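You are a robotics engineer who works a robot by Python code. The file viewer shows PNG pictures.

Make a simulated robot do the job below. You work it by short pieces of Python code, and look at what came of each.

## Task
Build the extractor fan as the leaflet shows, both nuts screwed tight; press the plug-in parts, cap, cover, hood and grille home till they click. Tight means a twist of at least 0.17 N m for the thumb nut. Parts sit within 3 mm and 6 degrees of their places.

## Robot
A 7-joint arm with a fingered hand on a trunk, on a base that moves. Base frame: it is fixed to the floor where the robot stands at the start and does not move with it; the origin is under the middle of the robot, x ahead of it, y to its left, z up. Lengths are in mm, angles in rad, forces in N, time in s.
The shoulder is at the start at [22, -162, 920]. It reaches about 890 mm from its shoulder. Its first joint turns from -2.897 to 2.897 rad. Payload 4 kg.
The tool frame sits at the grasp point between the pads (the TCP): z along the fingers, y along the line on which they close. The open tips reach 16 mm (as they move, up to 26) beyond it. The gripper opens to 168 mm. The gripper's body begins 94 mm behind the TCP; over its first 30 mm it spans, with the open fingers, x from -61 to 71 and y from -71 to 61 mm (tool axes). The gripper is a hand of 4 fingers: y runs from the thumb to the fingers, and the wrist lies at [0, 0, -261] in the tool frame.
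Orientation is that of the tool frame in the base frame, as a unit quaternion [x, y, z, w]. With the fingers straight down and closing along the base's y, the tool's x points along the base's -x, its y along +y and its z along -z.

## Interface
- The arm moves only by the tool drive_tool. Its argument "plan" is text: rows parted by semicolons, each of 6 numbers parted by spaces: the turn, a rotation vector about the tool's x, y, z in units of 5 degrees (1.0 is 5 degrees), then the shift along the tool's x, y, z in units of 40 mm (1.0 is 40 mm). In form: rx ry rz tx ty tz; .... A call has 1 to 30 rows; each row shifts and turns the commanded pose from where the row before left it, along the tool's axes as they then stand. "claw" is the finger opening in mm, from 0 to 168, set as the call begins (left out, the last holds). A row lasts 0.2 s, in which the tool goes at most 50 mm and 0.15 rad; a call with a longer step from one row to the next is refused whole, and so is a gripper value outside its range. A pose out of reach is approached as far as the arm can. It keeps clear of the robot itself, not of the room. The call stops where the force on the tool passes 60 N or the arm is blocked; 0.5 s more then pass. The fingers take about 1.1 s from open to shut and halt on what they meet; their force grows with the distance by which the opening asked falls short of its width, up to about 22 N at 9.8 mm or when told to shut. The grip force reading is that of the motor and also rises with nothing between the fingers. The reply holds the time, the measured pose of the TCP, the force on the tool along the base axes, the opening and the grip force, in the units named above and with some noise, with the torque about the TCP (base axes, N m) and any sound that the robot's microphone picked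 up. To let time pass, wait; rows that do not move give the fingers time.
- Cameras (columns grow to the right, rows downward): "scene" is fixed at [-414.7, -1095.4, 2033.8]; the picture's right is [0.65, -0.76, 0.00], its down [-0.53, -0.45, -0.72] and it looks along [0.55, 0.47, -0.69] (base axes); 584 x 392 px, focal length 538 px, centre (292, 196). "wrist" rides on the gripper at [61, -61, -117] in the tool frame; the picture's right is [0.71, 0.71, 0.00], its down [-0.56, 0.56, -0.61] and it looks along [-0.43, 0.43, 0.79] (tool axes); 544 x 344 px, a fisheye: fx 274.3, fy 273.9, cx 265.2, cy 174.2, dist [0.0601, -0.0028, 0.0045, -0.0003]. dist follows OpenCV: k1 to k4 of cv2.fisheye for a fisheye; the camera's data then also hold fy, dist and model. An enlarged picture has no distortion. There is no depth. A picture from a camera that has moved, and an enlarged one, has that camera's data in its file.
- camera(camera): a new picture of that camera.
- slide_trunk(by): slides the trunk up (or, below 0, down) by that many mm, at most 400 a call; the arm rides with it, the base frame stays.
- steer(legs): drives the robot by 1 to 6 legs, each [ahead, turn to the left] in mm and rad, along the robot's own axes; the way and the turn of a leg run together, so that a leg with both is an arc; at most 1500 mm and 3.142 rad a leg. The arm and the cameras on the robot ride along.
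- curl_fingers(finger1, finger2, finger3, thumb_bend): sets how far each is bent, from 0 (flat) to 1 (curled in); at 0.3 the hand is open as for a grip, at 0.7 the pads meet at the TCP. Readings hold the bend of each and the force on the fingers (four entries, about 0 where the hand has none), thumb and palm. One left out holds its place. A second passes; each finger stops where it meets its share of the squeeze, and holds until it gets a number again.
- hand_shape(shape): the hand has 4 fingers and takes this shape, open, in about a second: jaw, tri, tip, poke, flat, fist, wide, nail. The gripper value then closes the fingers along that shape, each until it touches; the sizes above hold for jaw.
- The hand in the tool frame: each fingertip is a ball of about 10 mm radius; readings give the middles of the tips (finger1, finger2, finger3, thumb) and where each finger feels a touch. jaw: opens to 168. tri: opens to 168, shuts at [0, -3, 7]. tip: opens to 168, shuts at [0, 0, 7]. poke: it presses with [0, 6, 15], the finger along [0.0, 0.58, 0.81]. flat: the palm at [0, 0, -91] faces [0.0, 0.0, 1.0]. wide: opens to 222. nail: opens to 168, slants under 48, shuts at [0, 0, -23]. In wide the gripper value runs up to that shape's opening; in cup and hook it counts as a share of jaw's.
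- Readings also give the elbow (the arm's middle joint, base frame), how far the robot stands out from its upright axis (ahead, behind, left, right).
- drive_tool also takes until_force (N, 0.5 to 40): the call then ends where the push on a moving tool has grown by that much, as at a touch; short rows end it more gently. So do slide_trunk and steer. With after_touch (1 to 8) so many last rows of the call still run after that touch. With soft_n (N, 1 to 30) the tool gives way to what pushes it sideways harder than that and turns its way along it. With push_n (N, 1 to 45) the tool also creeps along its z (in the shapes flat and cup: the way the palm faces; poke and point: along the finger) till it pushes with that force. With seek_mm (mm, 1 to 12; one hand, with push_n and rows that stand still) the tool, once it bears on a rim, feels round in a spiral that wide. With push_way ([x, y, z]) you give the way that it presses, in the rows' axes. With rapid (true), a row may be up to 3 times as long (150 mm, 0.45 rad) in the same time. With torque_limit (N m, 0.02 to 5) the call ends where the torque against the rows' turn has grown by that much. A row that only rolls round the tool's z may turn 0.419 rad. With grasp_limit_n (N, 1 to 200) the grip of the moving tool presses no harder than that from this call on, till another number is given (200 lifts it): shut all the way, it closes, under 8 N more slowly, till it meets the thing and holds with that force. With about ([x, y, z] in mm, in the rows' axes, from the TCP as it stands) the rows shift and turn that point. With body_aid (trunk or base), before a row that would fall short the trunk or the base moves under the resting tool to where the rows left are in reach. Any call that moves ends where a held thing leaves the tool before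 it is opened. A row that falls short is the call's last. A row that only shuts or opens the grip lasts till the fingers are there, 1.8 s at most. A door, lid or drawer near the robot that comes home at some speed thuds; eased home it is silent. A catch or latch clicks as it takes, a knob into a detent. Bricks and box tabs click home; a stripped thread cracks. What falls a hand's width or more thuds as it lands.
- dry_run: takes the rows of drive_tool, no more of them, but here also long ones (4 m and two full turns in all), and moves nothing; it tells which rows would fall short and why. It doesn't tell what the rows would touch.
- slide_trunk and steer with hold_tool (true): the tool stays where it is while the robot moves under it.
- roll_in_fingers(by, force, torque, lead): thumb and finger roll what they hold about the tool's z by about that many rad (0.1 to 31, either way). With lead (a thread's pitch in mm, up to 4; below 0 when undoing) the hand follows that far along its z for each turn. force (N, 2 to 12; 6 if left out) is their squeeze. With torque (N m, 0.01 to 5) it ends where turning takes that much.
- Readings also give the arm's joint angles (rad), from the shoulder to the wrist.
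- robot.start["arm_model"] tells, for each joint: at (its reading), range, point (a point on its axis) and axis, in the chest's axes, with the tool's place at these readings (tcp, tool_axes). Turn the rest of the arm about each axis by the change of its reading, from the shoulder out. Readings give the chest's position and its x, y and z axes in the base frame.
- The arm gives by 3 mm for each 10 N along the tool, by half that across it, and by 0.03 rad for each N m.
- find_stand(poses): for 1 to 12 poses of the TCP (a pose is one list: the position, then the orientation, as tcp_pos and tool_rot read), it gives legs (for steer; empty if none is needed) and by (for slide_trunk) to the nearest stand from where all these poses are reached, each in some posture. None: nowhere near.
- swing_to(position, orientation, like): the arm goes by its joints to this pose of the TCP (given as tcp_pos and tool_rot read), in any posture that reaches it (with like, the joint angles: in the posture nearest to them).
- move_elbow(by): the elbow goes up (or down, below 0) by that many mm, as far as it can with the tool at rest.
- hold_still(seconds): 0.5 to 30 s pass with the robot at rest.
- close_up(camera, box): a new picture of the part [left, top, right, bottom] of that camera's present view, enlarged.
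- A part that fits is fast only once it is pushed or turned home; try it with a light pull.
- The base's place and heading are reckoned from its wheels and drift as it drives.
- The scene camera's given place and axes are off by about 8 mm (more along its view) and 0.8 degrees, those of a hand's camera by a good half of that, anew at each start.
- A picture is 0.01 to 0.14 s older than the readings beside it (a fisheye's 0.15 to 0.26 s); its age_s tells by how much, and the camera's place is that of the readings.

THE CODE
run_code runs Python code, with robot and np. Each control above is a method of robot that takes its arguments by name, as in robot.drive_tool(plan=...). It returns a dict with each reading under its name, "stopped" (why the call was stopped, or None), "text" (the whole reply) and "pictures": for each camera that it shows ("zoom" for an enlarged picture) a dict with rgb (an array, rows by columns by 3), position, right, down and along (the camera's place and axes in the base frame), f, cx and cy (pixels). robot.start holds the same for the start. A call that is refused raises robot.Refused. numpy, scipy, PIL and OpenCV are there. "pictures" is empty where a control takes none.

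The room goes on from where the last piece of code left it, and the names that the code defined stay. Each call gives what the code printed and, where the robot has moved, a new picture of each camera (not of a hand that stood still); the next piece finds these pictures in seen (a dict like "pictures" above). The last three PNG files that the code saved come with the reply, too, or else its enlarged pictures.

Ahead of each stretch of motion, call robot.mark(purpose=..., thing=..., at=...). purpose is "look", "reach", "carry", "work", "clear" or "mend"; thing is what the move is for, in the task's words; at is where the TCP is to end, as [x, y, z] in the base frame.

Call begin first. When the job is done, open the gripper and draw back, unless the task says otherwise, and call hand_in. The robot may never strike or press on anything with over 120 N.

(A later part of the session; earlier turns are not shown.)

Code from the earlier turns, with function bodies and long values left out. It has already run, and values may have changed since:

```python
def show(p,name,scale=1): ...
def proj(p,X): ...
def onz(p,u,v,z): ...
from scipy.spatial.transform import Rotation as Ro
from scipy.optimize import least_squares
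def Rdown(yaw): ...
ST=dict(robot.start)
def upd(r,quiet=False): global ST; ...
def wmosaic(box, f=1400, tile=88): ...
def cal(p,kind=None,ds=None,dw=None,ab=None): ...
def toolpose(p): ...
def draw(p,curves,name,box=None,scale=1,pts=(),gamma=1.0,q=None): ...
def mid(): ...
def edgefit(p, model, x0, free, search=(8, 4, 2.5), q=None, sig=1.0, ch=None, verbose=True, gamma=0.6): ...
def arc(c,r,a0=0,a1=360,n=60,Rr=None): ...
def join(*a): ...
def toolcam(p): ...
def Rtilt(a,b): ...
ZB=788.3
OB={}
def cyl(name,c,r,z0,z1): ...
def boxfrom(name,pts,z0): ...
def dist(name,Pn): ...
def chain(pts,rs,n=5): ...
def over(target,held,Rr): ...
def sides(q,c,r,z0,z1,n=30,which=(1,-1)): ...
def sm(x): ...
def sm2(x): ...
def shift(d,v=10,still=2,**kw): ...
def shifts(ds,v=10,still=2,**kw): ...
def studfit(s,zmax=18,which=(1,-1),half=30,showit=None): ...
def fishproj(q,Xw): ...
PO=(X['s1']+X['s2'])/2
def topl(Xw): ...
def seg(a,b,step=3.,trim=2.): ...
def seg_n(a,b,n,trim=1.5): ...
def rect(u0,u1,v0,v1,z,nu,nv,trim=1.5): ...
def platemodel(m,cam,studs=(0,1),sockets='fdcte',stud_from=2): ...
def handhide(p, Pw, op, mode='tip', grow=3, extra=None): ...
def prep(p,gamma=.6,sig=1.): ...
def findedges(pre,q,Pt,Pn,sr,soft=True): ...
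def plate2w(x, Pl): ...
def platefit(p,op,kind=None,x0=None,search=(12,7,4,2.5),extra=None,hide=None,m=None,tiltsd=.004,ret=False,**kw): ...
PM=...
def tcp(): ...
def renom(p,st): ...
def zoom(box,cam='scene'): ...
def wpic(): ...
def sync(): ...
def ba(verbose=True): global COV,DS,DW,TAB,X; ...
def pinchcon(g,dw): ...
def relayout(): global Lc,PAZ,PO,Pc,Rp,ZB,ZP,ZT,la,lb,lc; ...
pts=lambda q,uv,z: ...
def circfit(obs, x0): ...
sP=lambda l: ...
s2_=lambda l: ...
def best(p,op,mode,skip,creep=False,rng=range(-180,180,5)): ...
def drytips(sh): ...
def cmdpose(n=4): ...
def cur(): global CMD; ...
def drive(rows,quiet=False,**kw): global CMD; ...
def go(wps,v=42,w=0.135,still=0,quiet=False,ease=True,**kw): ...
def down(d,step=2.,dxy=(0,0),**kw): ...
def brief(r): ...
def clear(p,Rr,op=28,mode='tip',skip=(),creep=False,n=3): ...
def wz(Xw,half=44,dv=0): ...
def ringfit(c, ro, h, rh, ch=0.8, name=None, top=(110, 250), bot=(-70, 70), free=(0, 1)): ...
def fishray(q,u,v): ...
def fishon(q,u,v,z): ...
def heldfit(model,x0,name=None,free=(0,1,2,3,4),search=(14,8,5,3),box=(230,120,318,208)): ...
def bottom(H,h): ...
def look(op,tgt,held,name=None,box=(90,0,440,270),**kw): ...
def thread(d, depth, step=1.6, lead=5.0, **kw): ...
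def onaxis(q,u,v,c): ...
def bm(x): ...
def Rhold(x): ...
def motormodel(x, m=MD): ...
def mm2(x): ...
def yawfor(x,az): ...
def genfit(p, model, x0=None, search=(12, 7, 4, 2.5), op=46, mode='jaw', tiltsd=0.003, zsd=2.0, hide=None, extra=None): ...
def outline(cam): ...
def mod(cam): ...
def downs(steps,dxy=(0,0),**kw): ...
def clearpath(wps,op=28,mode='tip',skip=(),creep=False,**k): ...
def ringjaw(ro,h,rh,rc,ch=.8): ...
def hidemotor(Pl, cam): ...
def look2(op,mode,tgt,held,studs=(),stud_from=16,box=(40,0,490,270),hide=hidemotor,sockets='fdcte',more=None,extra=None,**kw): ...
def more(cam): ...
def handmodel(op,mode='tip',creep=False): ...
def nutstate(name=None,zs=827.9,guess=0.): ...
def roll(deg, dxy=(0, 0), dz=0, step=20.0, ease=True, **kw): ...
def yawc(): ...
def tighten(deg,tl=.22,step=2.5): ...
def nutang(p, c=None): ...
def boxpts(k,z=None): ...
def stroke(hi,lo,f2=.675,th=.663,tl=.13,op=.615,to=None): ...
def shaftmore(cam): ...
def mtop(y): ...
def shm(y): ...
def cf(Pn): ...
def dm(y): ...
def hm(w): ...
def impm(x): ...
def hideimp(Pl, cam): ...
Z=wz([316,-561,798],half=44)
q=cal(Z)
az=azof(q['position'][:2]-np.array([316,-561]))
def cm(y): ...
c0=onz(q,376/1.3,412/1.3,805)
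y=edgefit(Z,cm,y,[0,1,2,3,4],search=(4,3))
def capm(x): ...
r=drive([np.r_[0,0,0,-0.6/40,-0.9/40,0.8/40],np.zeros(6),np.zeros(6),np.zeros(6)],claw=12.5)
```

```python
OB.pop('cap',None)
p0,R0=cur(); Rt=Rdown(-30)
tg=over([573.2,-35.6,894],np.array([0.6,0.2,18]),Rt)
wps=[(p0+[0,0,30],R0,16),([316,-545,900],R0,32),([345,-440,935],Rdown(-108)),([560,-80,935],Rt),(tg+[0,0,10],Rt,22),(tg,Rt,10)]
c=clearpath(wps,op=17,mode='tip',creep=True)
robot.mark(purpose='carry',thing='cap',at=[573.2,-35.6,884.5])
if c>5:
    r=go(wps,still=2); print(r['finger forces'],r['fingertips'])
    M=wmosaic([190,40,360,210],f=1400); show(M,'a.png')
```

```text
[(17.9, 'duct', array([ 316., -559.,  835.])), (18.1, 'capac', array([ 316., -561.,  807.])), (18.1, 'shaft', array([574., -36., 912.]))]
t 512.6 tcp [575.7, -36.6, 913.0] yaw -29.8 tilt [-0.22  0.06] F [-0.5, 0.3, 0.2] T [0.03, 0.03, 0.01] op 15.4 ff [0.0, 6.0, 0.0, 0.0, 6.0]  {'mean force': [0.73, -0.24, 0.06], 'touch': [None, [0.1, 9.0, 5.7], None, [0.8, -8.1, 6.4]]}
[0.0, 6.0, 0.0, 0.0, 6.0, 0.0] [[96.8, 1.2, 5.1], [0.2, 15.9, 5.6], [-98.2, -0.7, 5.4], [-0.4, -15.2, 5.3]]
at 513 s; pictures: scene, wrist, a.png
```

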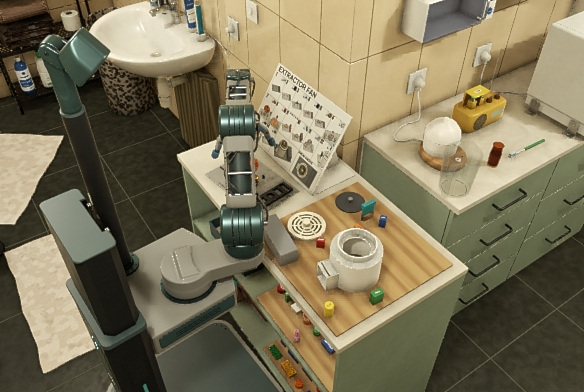

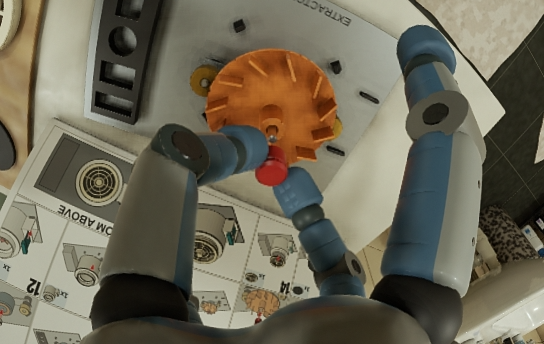

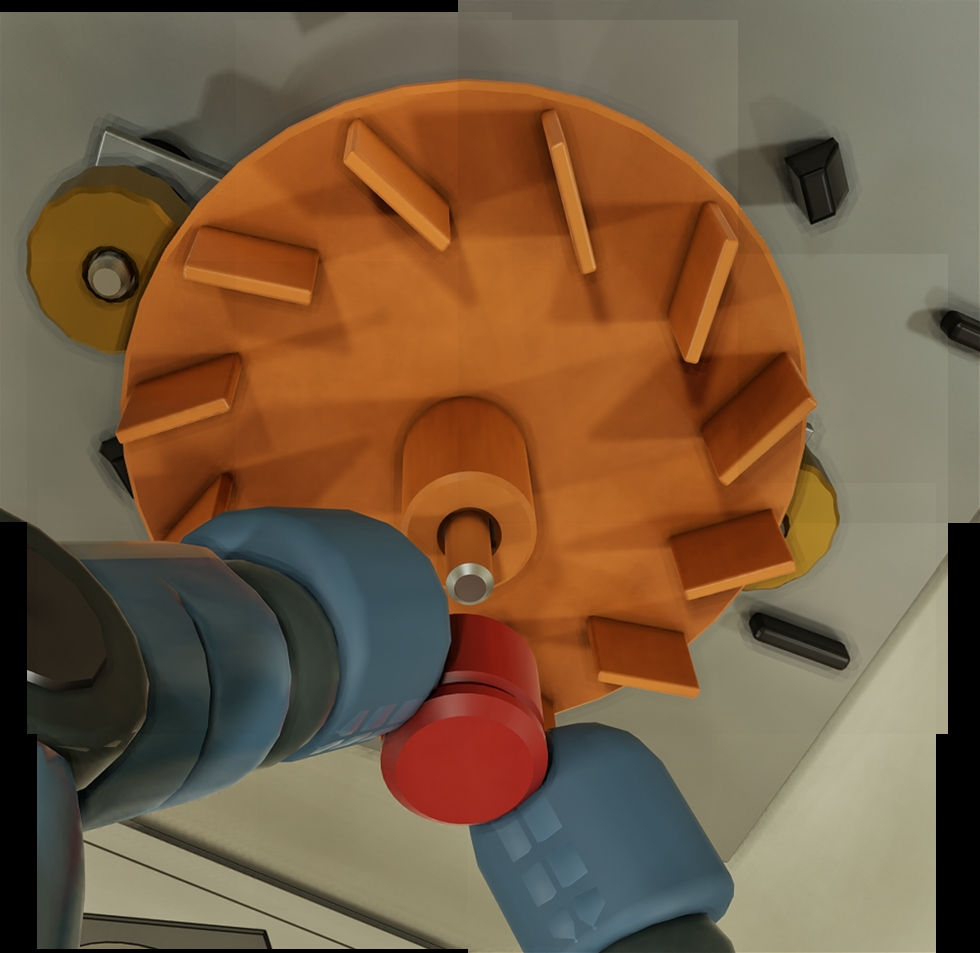

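```python
def capm(x):
    Rr=Rtilt(x[3],x[4]); c=np.array(x[:3]); zz=Rr.apply([0,0,1.])
    return join(arc(c,7.5,-130,40,50,Rr),arc(c+zz*1.5,9,-60,20,24,Rr),arc(c+zz*(x[5]-1),9,-45,15,24,Rr),arc(c+zz*1.5,9,185,215,14,Rr),arc(c,7.5,110,170,14,Rr))
Z=zoom([230,120,318,208],'wrist'); qt=toolcam(Z)
H=edgefit(Z,capm,[0.8,0.3,0,0,0,18],[0,1],search=(10,6),q=qt,verbose=False); H=edgefit(Z,capm,H,[0,1,2,5],search=(6,4,3),q=qt); H2=edgefit(Z,capm,np.r_[H[:5],18],[0,1,2,3,4],search=(8,5,3),q=qt)
draw(Z,[capm(H2)[0]],'c.png',None,1.2,gamma=.55,q=qt); HB=bottom(H2,18); print(HB,bottom(H,18))
d,M2,x=look2(17,'tip',[0,0,93.8],HB,studs=(),box=(70,0,420,215),hide=hideimp)
q=cal(M); T0=plate2w(x,np.array([[0,0,93.8]]))[0]
def shm(y): return join(sides(q,np.array(y[:2]),3,y[2]-8,y[2]-2,10),arc([y[0],y[1],y[2]],y[3],n=30))
y=edgefit(M,shm,[*onz(q,470,586,T0[2])[:2],T0[2],2.0],[0,1,3],search=(5,3,2.5))
tp,Rr=toolpose(M); print('T0',T0,'held bottom',tp+Rr.apply(HB),'d',y[:3]-tp-Rr.apply(HB))
```

```text
edges 110 / 126 inl 90 med 0.23 [-0.45  1.64  1.12  0.    0.   18.99]
edges 119 / 126 inl 85 med 0.28 [ 0.3   0.86 -0.19  1.43  0.83 18.  ]
[ 0.56  0.41 17.8 ] [-0.45  1.64 19.12]
fit: n 316 inl 235 med 0.42 shift [-0.54 -1.31  0.74] turn [ 0.29 -0.02  0.3 ]
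to go [ -2.48  -0.34 -14.99] | reading [575.7 -36.6 913. ] cmd [573.62 -36.07 912.  ]
edges 46 / 50 inl 37 med 0.18 [572.38 -35.1  880.21   1.99]
T0 [572.87 -36.29 880.21] held bottom [575.35 -35.95 895.2 ] d [ -2.97   0.85 -14.99]
at 513 s; pictures: c.png, a.png
```

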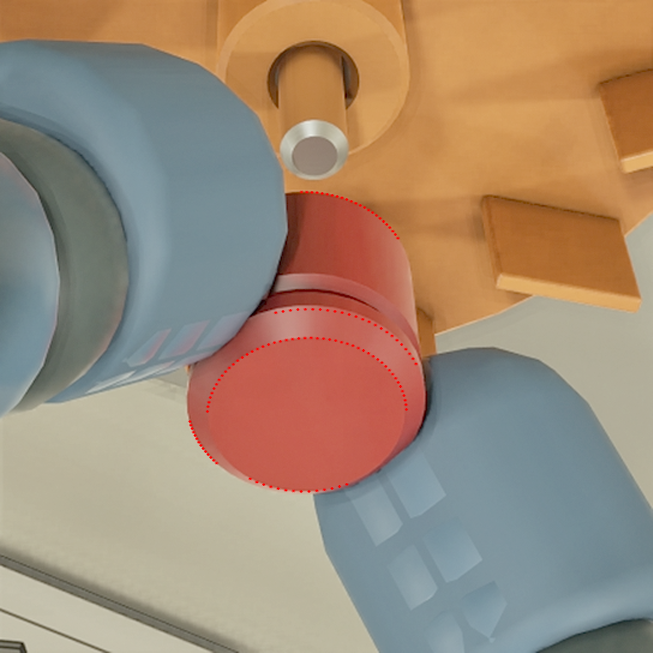

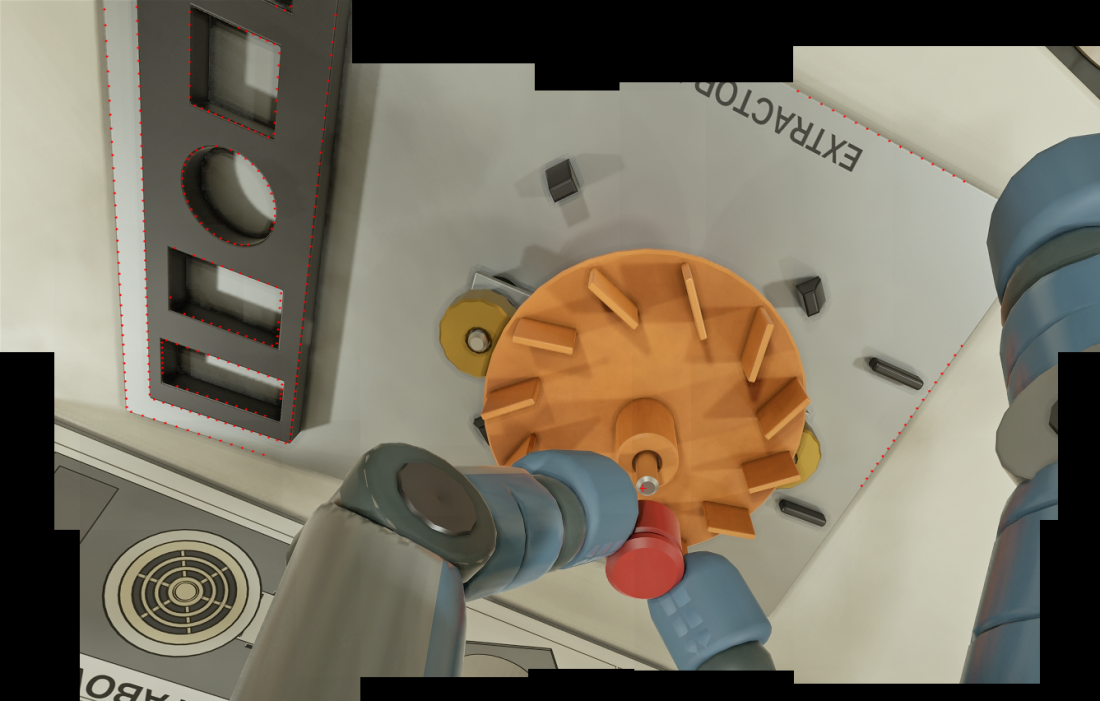

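```python
r=thread([-1.9,0.5],30,step=1.9,lead=6,until_force=4)
print(r['finger forces'],r['text'][:400])
Z=zoom([230,110,318,198],'wrist'); show(Z,'a.png')
```

```text
t 516.0 tcp [573.2, -35.5, 884.4] yaw -29.8 tilt [-0.22  0.06] F [0.2, -0.3, 2.9] T [-0.01, -0.03, 0.0] op 15.5 ff [0.0, 6.4, 0.0, 0.0, 6.8]  {'touch': [None, [0.4, 9.6, 5.8], None, [1.2, -7.8, 5.8]]}
[0.0, 6.4, 0.0, 0.0, 6.8, 0.1] time_s: 516.0
tcp_pos: [573.2, -35.5, 884.4]
tool_rot: [0.257, 0.966, 0.0, -0.002]
wrist_force: [0.2, -0.3, 2.9]
wrist_torque: [-0.01, -0.03, 0.0]
opening: 15.5
grip_force: 7.0
shape: tip
bend: [0.27, 0.67, 0.27, 0.66]
finger forces: [0.0, 6.4, 0.0, 0.0, 6.8, 0.1]
fingertips: [[96.8, 1.2, 5.1], [0.2, 15.9, 5.6], [-98.2, -0.7, 5.4], [-0.4, -15.2, 5.3]]
touch: [-, [0.4, 9.6, 5.8], -, [1.2, -7.8, 5.8
at 516 s; pictures: scene, wrist, a.png
```

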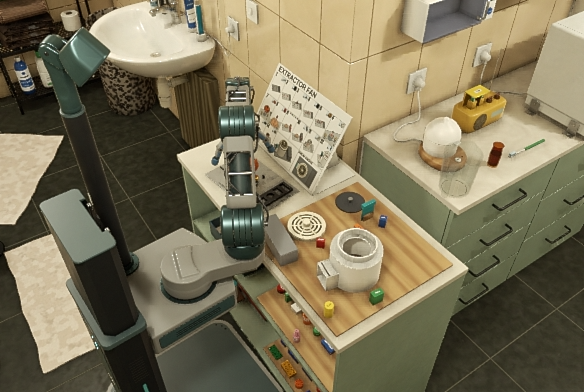

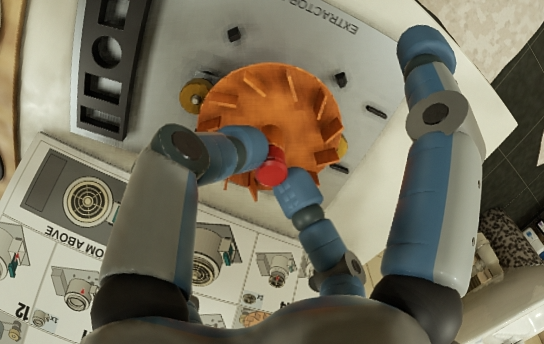

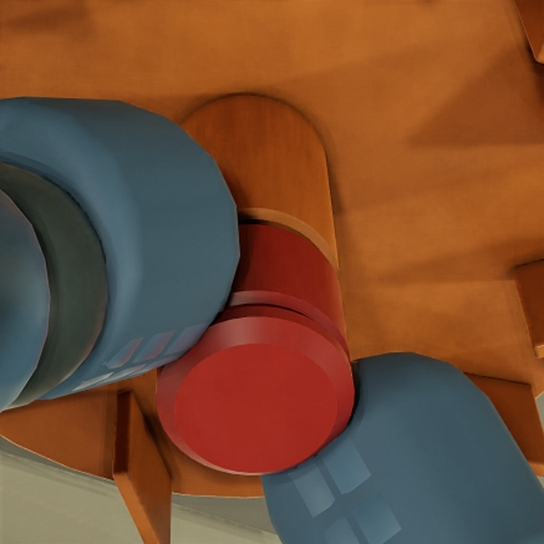

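```python
print(r['text'][400:])
robot.mark(purpose='work',thing='cap',at=[573.2,-35.5,882])
r=downs([0,0,0.6,0.8,0.8,0.8,0.8,0.8,0.8,0.8],claw=8,until_force=16)
print(r['finger forces'],r['text'])
Z=zoom([230,110,318,198],'wrist'); show(Z,'a.png')
```

```text
]]
joint angles: [0.311, -1.299, 0.518, 1.414, -0.009, 1.21, -0.262]
elbow: [376.9, -233.1, 1212.3]
joints allow a turn about the tool's z of: [3.316, -2.618]
trunk travel left (down, up): [-487.0, 103.0]
robot x, y, heading: [57.0, -249.5, -0.205]
stands out: [567.0, 263.0, 386.0, 267.0]
chest position: [57.0, -253.9, 1003.6]
chest axes: [[0.9786, -0.2056, 0.0], [0.2056, 0.9786, 0.0], [0.0, 0.0, 1.0]]
t 518.5 tcp [573.2, -36.1, 881.2] yaw -29.8 tilt [0.09 0.33] F [1.1, 1.5, 9.1] T [0.04, -0.01, 0.01] op 16.8 ff [0.0, 20.9, 0.0, 0.0, 19.8]  {'touch': [None, [-0.7, 8.8, 4.5], None, [-0.2, -7.5, 4.8]], 'heard': 'snap'}
[0.0, 20.9, 0.0, 0.0, 19.8, 0.0] time_s: 518.5
tcp_pos: [573.2, -36.1, 881.2]
tool_rot: [0.257, 0.966, 0.003, 0.0]
wrist_force: [1.1, 1.5, 9.1]
wrist_torque: [0.04, -0.01, 0.01]
opening: 16.8
grip_force: 19.6
shape: tip
bend: [0.27, 0.68, 0.27, 0.66]
finger forces: [0.0, 20.9, 0.0, 0.0, 19.8, 0.0]
fingertips: [[97.6, -0.3, 4.9], [0.1, 15.4, 5.1], [-97.5, -0.1, 4.9], [-0.3, -13.9, 5.5]]
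touch: [-, [-0.7, 8.8, 4.5], -, [-0.2, -7.5, 4.8]]
joint angles: [0.316, -1.302, 0.52, 1.422, -0.009, 1.196, -0.264]
elbow: [377.0, -235.3, 1213.9]
joints allow a turn about the tool's z of: [3.316, -2.618]
trunk travel left (down, up): [-487.0, 103.0]
robot x, y, heading: [56.9, -249.5, -0.205]
stands out: [567.0, 263.0, 386.0, 267.0]
chest position: [56.6, -253.9, 1003.5]
chest axes: [[0.9787, -0.2054, 0.0003], [0.2054, 0.9787, 0.0001], [-0.0003, -0.0001, 1.0]]
heard: snap
at 519 s; pictures: scene, wrist, a.png
```

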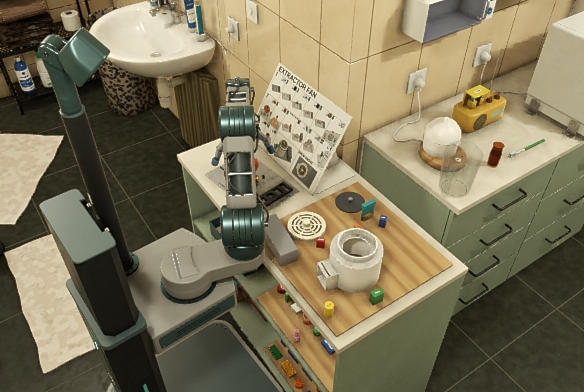

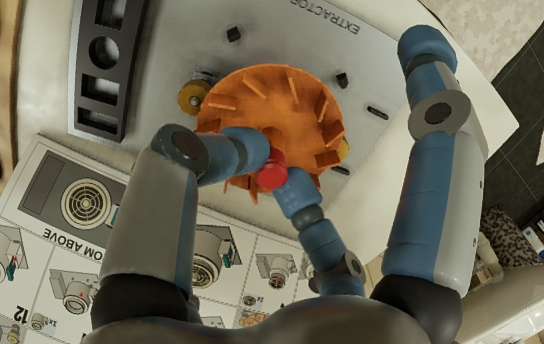

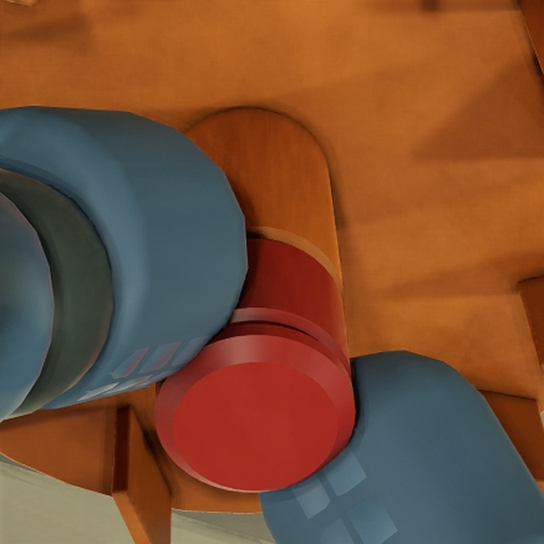

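```python
r=downs([-1.2,-1.4,-1.4,-1.2,-1.0,-0.8,0,0],until_force=13)
print(r['finger forces'],cur()[0])
```

```text
t 520.3 tcp [573.0, -35.9, 883.4] yaw -29.8 tilt [-0.25 -0.05] F [0.8, -1.3, -1.7] T [0.03, -0.03, -0.02] op 16.8 ff [0.1, 18.1, 0.0, 0.0, 18.3]  {'mean force': [0.29, -0.11, -1.08], 'touch': [None, [-0.8, 9.4, 4.6], None, [0.9, -7.1, 5.1]]}
[0.1, 18.1, 0.0, 0.0, 18.3, 0.1] [571.72 -35.57 882.8 ]
at 520 s; pictures: scene, wrist
```

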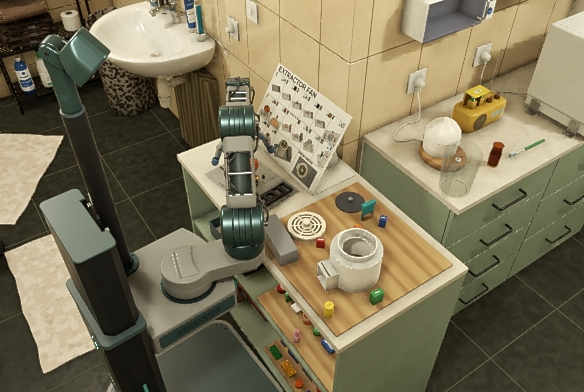

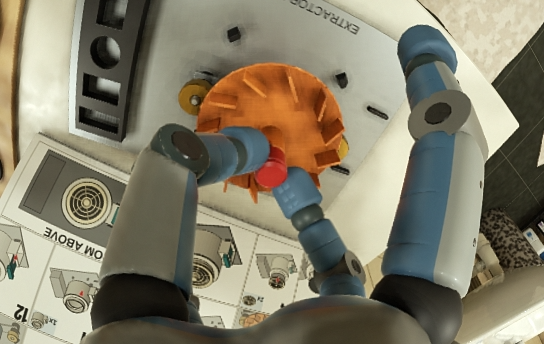

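```python
r=downs([-0.9,-0.9,0,0])
ok=r['mean force'][2]<-2.5 and 'heard' not in r
print(ok)
if ok:
    robot.mark(purpose='clear',thing='cap',at=[570,-60,925])
    p0,R0=cur()
    r=drive([np.zeros(6)],claw=30,quiet=True)
    r=go([(p0+[0,0,24],R0,20),([570,-60,925],Rdown(-24),25)])
    r=upd(robot.hand_shape(shape='jaw'))
    Z=wz([573,-35.6,870],half=44); show(Z,'a.png')
    Sz=zoom([300,180,400,247]); show(Sz,'b.png',2)
```

```text
t 521.2 tcp [572.8, -36.0, 883.8] yaw -29.8 tilt [-0.22  0.06] F [1.3, 1.6, -3.9] T [-0.04, 0.01, -0.03] op 16.7 ff [0.0, 18.5, 0.0, 0.0, 16.7]  {'mean force': [1.21, 1.24, -4.86], 'touch': [None, [-0.1, 8.6, 5.6], None, [0.3, -8.5, 4.1]]}
True
t 524.2 tcp [570.1, -60.3, 925.6] yaw -24.2 tilt [0.07 0.34] F [0.7, 0.2, 0.5] T [-0.03, 0.0, 0.03] op 29.3 ff [0.0, 0.0, 0.1, 0.0, 0.1]  {}
t 525.1 tcp [570.1, -60.1, 925.3] yaw -24.2 tilt [0.05 0.22] F [0.7, 0.3, -0.1] T [0.01, -0.03, -0.02] op 167.3 ff [0.0, 0.0, 0.0, 0.0, 0.0]  {}
at 525 s; pictures: scene, wrist, a.png, b.png
```

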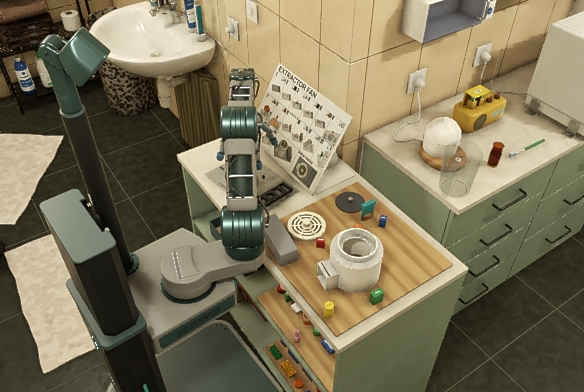

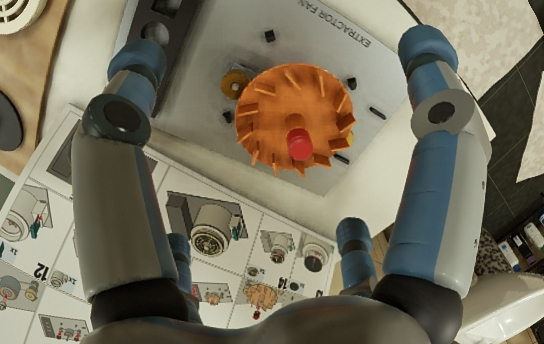

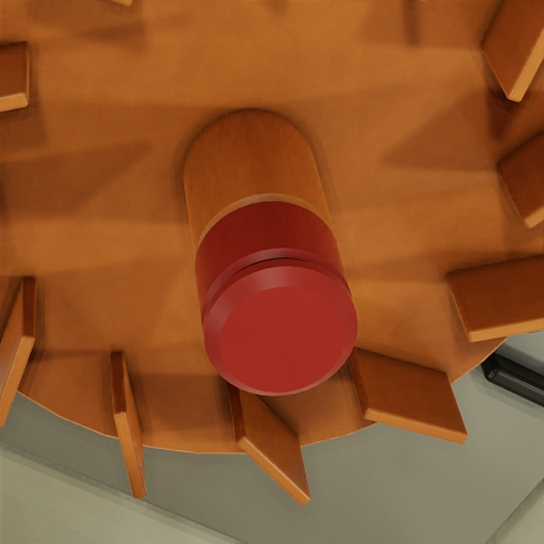

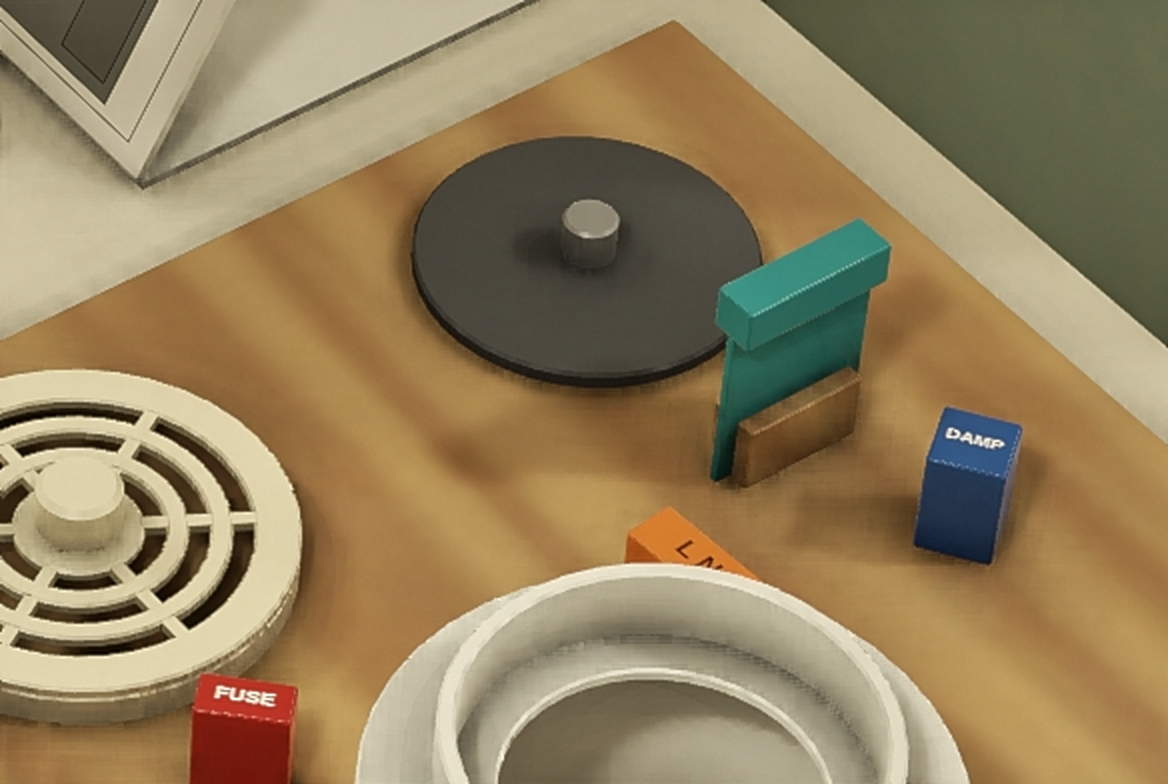

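```python
cyl('capon',[573.2,-35.6],9,866,884.5)
print(OB['term'])
for op in (50,):
    print([(a,clear([608,-499,816],Rdown(a),op,'jaw',('term',),False,1)[0]) for a in (-101,-11)])
Tsock=plate2w(np.r_[np.zeros(6),PO],np.array([[-140,PM['ev'],0]]))[0]; print(Tsock)
print([(a,clear([*Tsock[:2],814],Rdown(a),50,'jaw',('term','strip'),False,3)) for a in (-97.4,-7.4)])
```

```text
('b', array([ 607.76, -498.86]), np.float64(79.1100398488581), np.float64(19.378279799655427), np.float64(7.4155195763680295), np.float64(787.0885793964486), np.float64(817.1652487492905))
[(-101, (15.0, 'damp')), (-11, (4.0, 'hoodtop'))]
[ 614.99 -181.93  785.66]
[(-97.4, [(22.2, 'leaflet'), (31.2, 'imp'), (39.7, 'lug1')]), (-7.4, [(22.2, 'leaflet'), (31.2, 'imp'), (39.7, 'lug1')])]
at 525 s; pictures: none, as the robot has not moved
```

```python
def boxR(x): return Ro.from_rotvec(np.radians([x[7],x[8],0]))*Ro.from_euler('z',x[3],degrees=True)
def boxedges(x,cam,faces=None,ch=.3,dens=1.):
    # x: top centre (3), azimuth, L, W, H, tilt x, tilt y (world); faces: signs of the two faces that look at the camera
    Rr=boxR(x); c=np.array(x[:3]); l,w_,h=x[4]/2,x[5]/2,x[6]
    P=lambda a,b,z: c+Rr.apply([a,b,z]); sx,sy=faces
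    a=[seg_n(P(-l,s*w_,-ch),P(l,s*w_,-ch),int(20*dens)) for s in(1,-1)]+[seg_n(P(s*l,-w_,-ch),P(s*l,w_,-ch),int(12*dens)) for s in(1,-1)]
    vs=set()
    if sx: a.append(seg_n(P(sx*l,-w_,-h+ch),P(sx*l,w_,-h+ch),int(12*dens))); vs|={(sx,1),(sx,-1)}
    if sy: a.append(seg_n(P(-l,sy*w_,-h+ch),P(l,sy*w_,-h+ch),int(20*dens))); vs|={(1,sy),(-1,sy)}
    for i,j in sorted(vs): a.append(seg_n(P(i*(l-.15),j*(w_-.15),0),P(i*(l-.15),j*(w_-.15),-h),int(14*dens)))
    return join(*a)
def fitany(p,model,x0,free,search,op,mode,prior=None,hide=None,name=None,verbose=True,grow=1.5,crop=None):
    q=cal(p); pre=prep(p); x=np.array(x0,float); free=list(free)
    vis=~hidehand(p,model(x)[0],grow)
    if hide is not None: vis&=~hide(model(x)[0],q['position'])
    for sr in search:
        E,nr,ok=findedges(pre,q,*model(x),sr); ok&=vis
        def f(y):
            xx=x.copy(); xx[free]=y; e=((proj(q,model(xx)[0][ok])-E[ok])*nr[ok]).sum(1)
            return np.r_[e,prior(xx)] if prior else e
        x[free]=least_squares(f,x[free],loss='cauchy',f_scale=max(sr/4,.7)).x
    e=f(x[free])[:ok.sum()]
    if verbose: print('fit n',ok.sum(),'inl',(abs(e)<1).sum(),'med %.2f'%np.median(abs(e)),x)
    if name:
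        uv=proj(q,model(x)[0]); b=crop or (uv[:,0].min()-60,uv[:,1].min()-60,uv[:,0].max()+60,uv[:,1].max()+60)
        draw(p,[model(x)[0][ok]],name,b,min(3,900/max(b[2]-b[0],b[3]-b[1])),gamma=.6)
    return x
def fingers(tips):
    # spheres along the four fingers from the tips' places
    S_=[]
    for t,dv in zip(tips,([1,0],[0,1],[-1,0],[0,-1])):
        dv=np.array(dv,float); rr=np.dot(t[:2],dv)
        if rr>102: pts=[(49,-99),((49+rr)/2,-58),(rr,t[2])]; rad=[14,13,12.5]
        else:
            w_=2*(rr-8); pts=[(49,-99),(min(47+w_*.4,78),-45),(rr+10 if rr<70 else rr+2,-4),(rr+2.5,7)]; rad=[14,13,12.5,11.5]
        S_+=chain([(*(dv*a),b) for a,b in pts],rad)
    return np.array(S_,float)
def hidehand(p,Pw,grow=1.5):
    tp,Rr=toolpose(p); Hm_=fingers(p.get('tips',np.array(ST['fingertips'])))
    cpos=toolcam(p)['position']; D=Rr.inv().apply(Pw-tp)-cpos; Ln=np.linalg.norm(D,axis=1); D/=Ln[:,None]; C=Hm_[:,:3]-cpos
    t=D@C.T; d2=(C**2).sum(1)[None]-t**2; return ((d2<(Hm_[:,3]+grow)**2)&(t>0)&(t<Ln[:,None])).any(1)
def fitbox(p,x0,free,search=(14,8,4,2.5),onboard=False,**kw):
    cam=cal(p)['position']; x0=np.array(x0,float); cl=boxR(x0).inv().apply(cam-x0[:3])
    faces=(int(np.sign(cl[0]))*(abs(cl[0])>x0[4]/2+8),int(np.sign(cl[1]))*(abs(cl[1])>x0[5]/2+8))
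    def m(x):
        if onboard: x=x.copy(); x[2]=ZB+x[6]
        return boxedges(x,cam,faces)
    x=fitany(p,m,x0,free,search,0,0,**kw)
    if onboard: x[2]=ZB+x[6]
    return x
Rt=Rdown(-101)
wps=[([612,-400,905],Rt),([608,-490,875],Rt,28),([607.8,-498.9,852],Rt,15)]
c=clearpath(wps,op=50,mode='jaw')
robot.mark(purpose='reach',thing='terminal block (plug-in part)',at=[607.8,-498.9,819.3])
if c>8:
    r=go(wps,still=2,claw=50)
    M=wmosaic([190,60,360,200],f=1400)
    xt=fitbox(M,[607.8,-498.9,817.1,79.1,39,15,30,0,0],[0,1,3],onboard=True,verbose=False)
    xt=fitbox(M,xt,[0,1,3,4,5,6],search=(5,3,2),onboard=True,name='a.png')
```

```text
[(10.6, 'shutter', array([ 609., -475.,  880.])), (20.7, 'term', array([ 608., -499.,  852.])), (21.8, 'capon', array([571., -71., 924.]))]
t 529.1 tcp [609.3, -501.6, 852.6] yaw -101.0 tilt [-0.22  0.27] F [0.3, -0.2, 0.3] T [0.02, 0.01, 0.02] op 50.2 ff [0.1, 0.0, 0.0, 0.1, 0.0]  {'mean force': [0.16, -0.54, 0.17]}
fit n 90 inl 73 med 0.52 [ 608.5  -499.78  817.09   77.55   39.67   15.16   29.62    0.      0.  ]
at 529 s; pictures: scene, wrist, a.png
```

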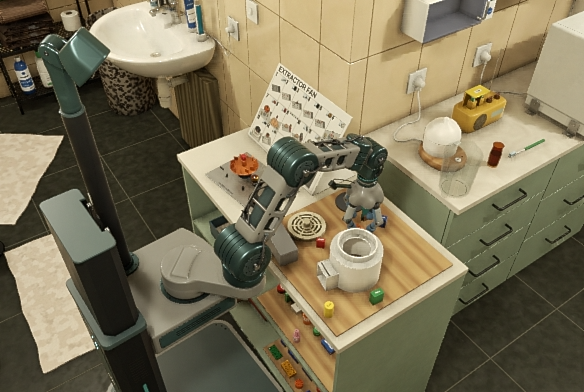

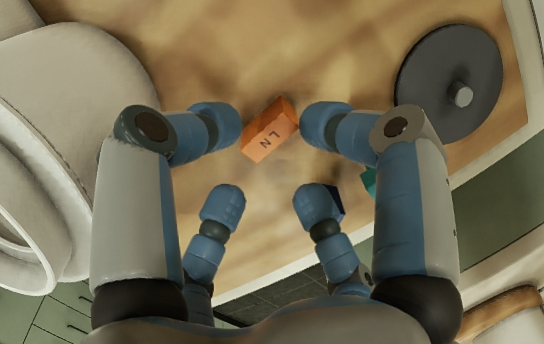

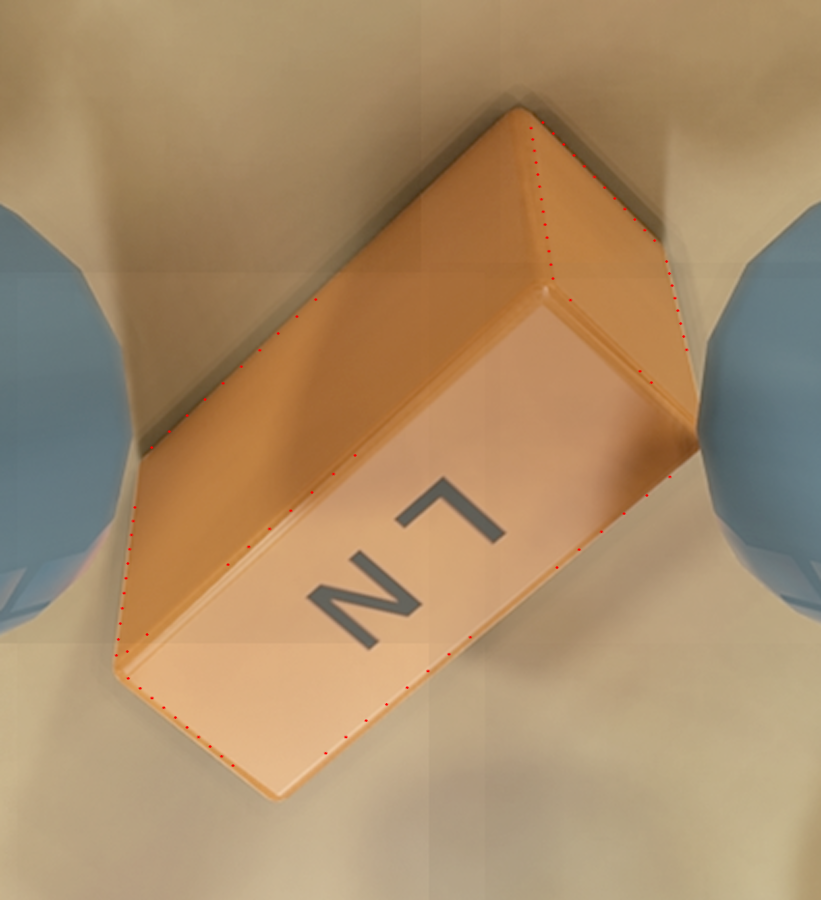

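```python
def boxsil(x,faces,ch=.25,dens=1.,inner=False):
    Rr=boxR(x); c=np.array(x[:3]); l,w_,h=x[4]/2-ch*.5,x[5]/2-ch*.5,x[6]
    P=lambda a,b,z: c+Rr.apply([a,b,z]); sx,sy=faces; a=[]
    for s in (1,-1):
        if s==sy: a.append(seg_n(P(-l,s*w_,-h+ch),P(l,s*w_,-h+ch),int(24*dens)))
        if s!=sy or inner: a.append(seg_n(P(-l,s*w_,-ch),P(l,s*w_,-ch),int(24*dens)))
        if s==sx: a.append(seg_n(P(s*l,-w_,-h+ch),P(s*l,w_,-h+ch),int(14*dens)))
        if s!=sx or inner: a.append(seg_n(P(s*l,-w_,-ch),P(s*l,w_,-ch),int(14*dens)))
    for i in (1,-1):
        for j in (1,-1):
            if ((i==sx)!=(j==sy)) or (inner and i==sx and j==sy): a.append(seg_n(P(i*l,j*w_,0),P(i*l,j*w_,-h),int(16*dens)))
    return join(*a)
def fitbox(p,x0,free,search=(14,8,4,2.5),onboard=False,inner=False,**kw):
    cam=cal(p)['position']; x0=np.array(x0,float); cl=boxR(x0).inv().apply(cam-x0[:3])
    faces=(int(np.sign(cl[0]))*(abs(cl[0])>x0[4]/2),int(np.sign(cl[1]))*(abs(cl[1])>x0[5]/2))
    def m(x):
        if onboard: x=x.copy(); x[2]=ZB+x[6]
        return boxsil(x,faces,inner=inner)
    x=fitany(p,m,x0,free,search,0,0,**kw)
    if onboard: x[2]=ZB+x[6]
    return x
xt=fitbox(M,[608.3,-499.7,817,79,39.5,15.5,30,0,0],[0,1,3,4,5,6],search=(10,6,4,3),onboard=True,name='a.png',grow=-1)
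```

```text
fit n 104 inl 97 med 0.16 [ 608.3  -499.64  817.     78.94   39.62   15.47   29.83    0.      0.  ]
at 529 s; pictures: a.png
```

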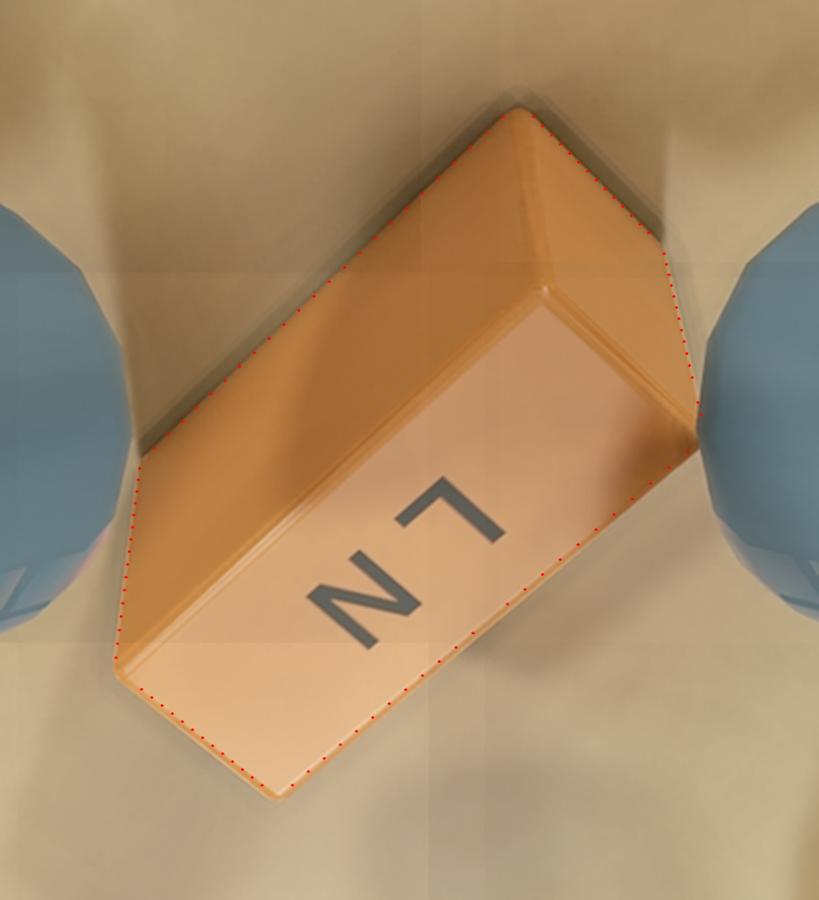

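```python
def totool(p,x):
    tp,Rr=toolpose(p); Rb=Rr.inv()*boxR(x); ax=Rb.apply([1,0,0.]); zz=-Rb.apply([0,0,1.]); top=Rr.inv().apply(np.array(x[:3])-tp)
    return dict(top=top,bot=top+zz*x[6],turn=np.degrees(np.arctan2(ax[1],ax[0])),tilt=np.degrees(zz[:2]))
r=downs([3,5,5,5,5,4.5,3,1.5,0.8],dxy=(-0.3,0.7),until_force=4)
M=wmosaic([205,90,335,215],f=1400)
xt2=fitbox(M,np.r_[xt[:4],39.8,15.7,30,0,0],[0,1,3],search=(14,8,4,3),onboard=True,name='a.png',grow=0); print(totool(M,xt2))
```

```text
t 531.1 tcp [608.3, -499.2, 819.1] yaw -101.0 tilt [-0.23  0.1 ] F [0.9, 0.9, -0.4] T [0.02, 0.02, -0.01] op 50.2 ff [0.1, 0.1, 0.0, 0.0, 0.0]  {}
fit n 99 inl 63 med 0.65 [ 606.46 -499.84  816.92   79.37   39.8    15.7    30.      0.      0.  ]
{'top': array([-0.99, -1.67,  2.02]), 'bot': array([-1.02, -1.54, 32.02]), 'turn': np.float64(-0.4016795851806153), 'tilt': array([-0.06,  0.25])}
at 531 s; pictures: scene, wrist, a.png
```

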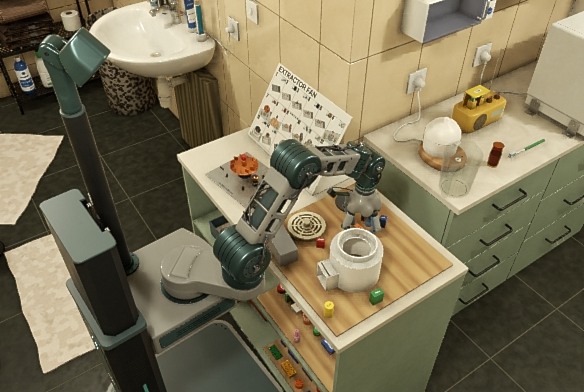

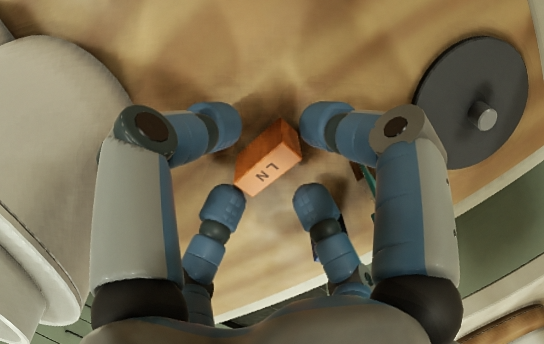

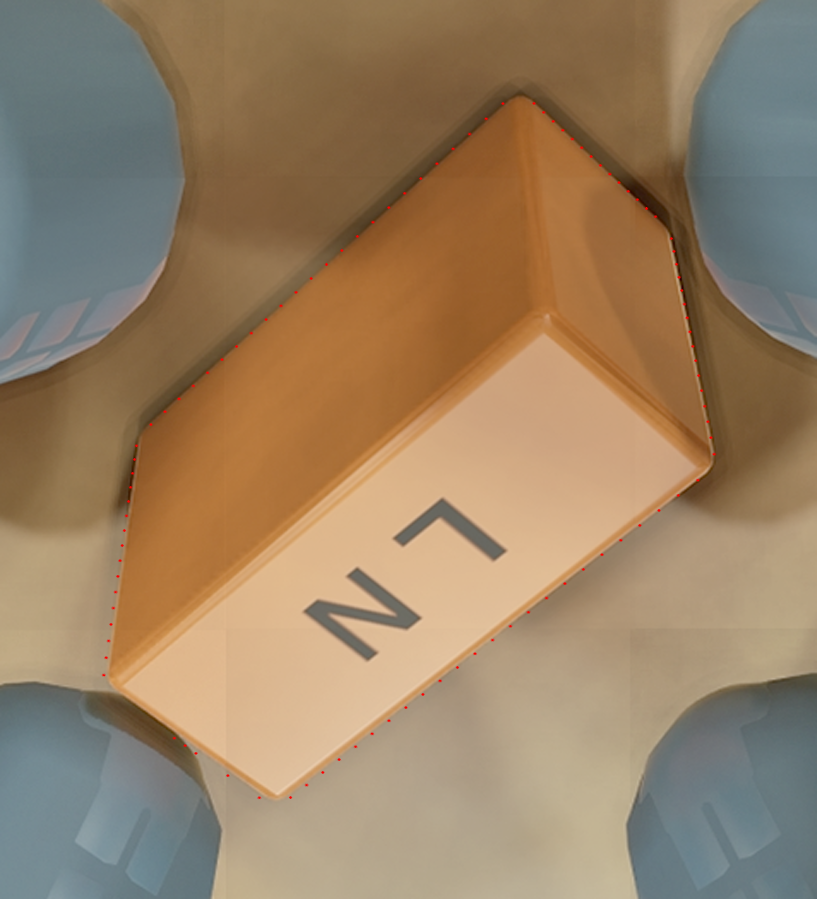

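```python
for dims in ([39.6,15.5,29.8],[40,16,30]):
    x_=fitbox(M,np.r_[xt2[:4],dims,0,0],[0,1,2,3],search=(6,4,3),name='a.png',grow=0); print(totool(M,x_))
x_=fitbox(M,np.r_[xt2[:4],39.6,15.5,29.8,0,0],[0,1,3,4,5,6],search=(6,4,3),onboard=True,grow=0); print(totool(M,x_)); print(ST['fingertips'])
```

```text
fit n 98 inl 82 med 0.30 [ 606.9  -500.23  815.43   78.93   39.6    15.5    29.8     0.      0.  ]
{'top': array([-1.29, -1.16,  3.68]), 'bot': array([-1.32, -1.03, 33.48]), 'turn': np.float64(0.030904003690272967), 'tilt': array([-0.06,  0.25])}
fit n 92 inl 84 med 0.32 [ 607.55 -501.05  814.26   78.97   40.     16.     30.      0.      0.  ]
{'top': array([-1.96, -0.36,  4.84]), 'bot': array([-1.99, -0.23, 34.84]), 'turn': np.float64(-0.0015561941708215575), 'tilt': array([-0.06,  0.25])}
fit n 100 inl 98 med 0.21 [ 606.49 -499.7   817.09   79.18   39.51   15.55   29.03    0.      0.  ]
{'top': array([-0.84, -1.67,  2.99]), 'bot': array([-0.87, -1.54, 32.02]), 'turn': np.float64(-0.21295727514739815), 'tilt': array([-0.06,  0.25])}
[[35.8, -0.3, 6.6], [-0.1, 33.3, 6.8], [-34.6, 0.4, 7.0], [0.9, -34.8, 8.0]]
at 531 s; pictures: a.png
```

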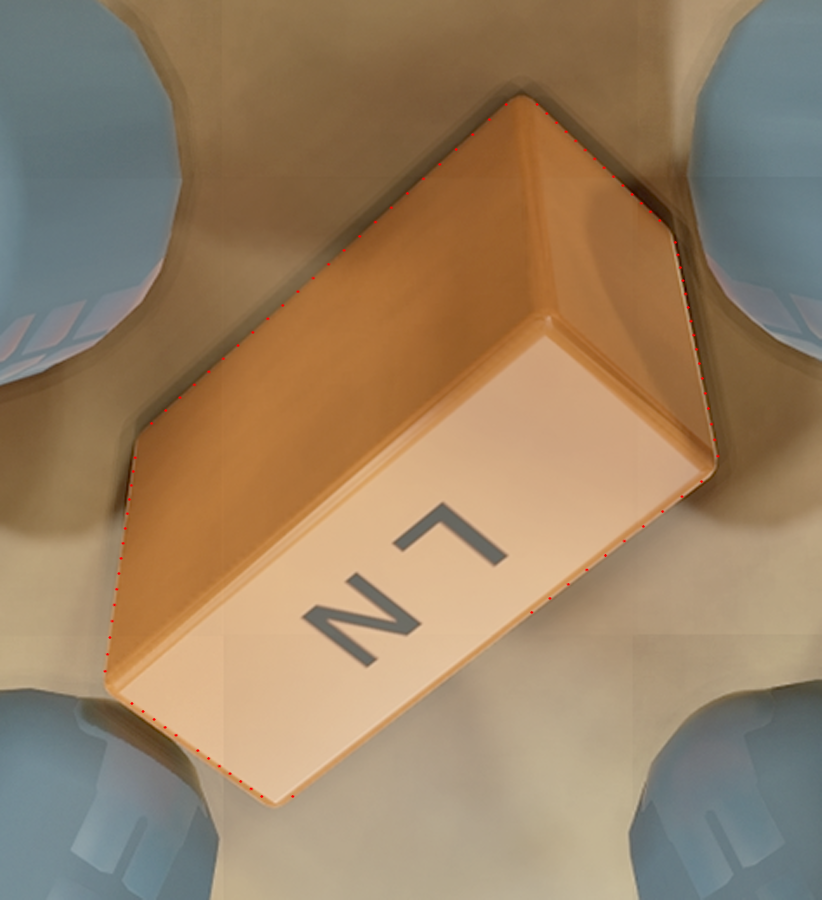

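```python
r=drive([np.r_[0,0,0,0,-0.5/40,0.5/40]]+[np.zeros(6)]*4,claw=4,grasp_limit_n=14)
print(r['fingertips'],r['finger forces'])
M=wmosaic([205,90,335,215],f=1400)
TD=[39.5,15.5,29.1]
xt3=fitbox(M,np.r_[tcp()[:2]+[-0.5,-0.5],816.6,79,TD,0,0],[0,1,2,3],search=(14,8,4,3),name='a.png',grow=0,inner=True); print(totool(M,xt3))
```

```text
t 532.9 tcp [609.1, -499.0, 819.9] yaw -101.0 tilt [-0.22  0.27] F [1.1, -0.4, 0.1] T [-0.03, 0.0, -0.02] op 26.0 ff [15.7, 5.6, 15.5, 0.0, 5.7]  {'mean force': [0.09, 0.1, -0.04], 'touch': [[20.4, 0.3, 8.0], [-0.2, 6.4, 4.4], [-20.4, 0.1, 6.7], [0.0, -9.4, 4.0]]}
[[26.7, 0.5, 7.5], [-0.1, 14.3, 3.8], [-25.9, 0.1, 7.3], [0.5, -16.0, 3.4]] [15.7, 5.6, 15.5, 0.0, 5.7, 0.1]
fit n 85 inl 54 med 0.79 [ 607.67 -497.57  820.32   78.26   39.5    15.5    29.1     0.      0.  ]
{'top': array([ 1.13, -1.68, -0.41]), 'bot': array([ 1.02, -1.55, 28.69]), 'turn': np.float64(0.7072151074392709), 'tilt': array([-0.22,  0.27])}
at 533 s; pictures: scene, wrist, a.png
```

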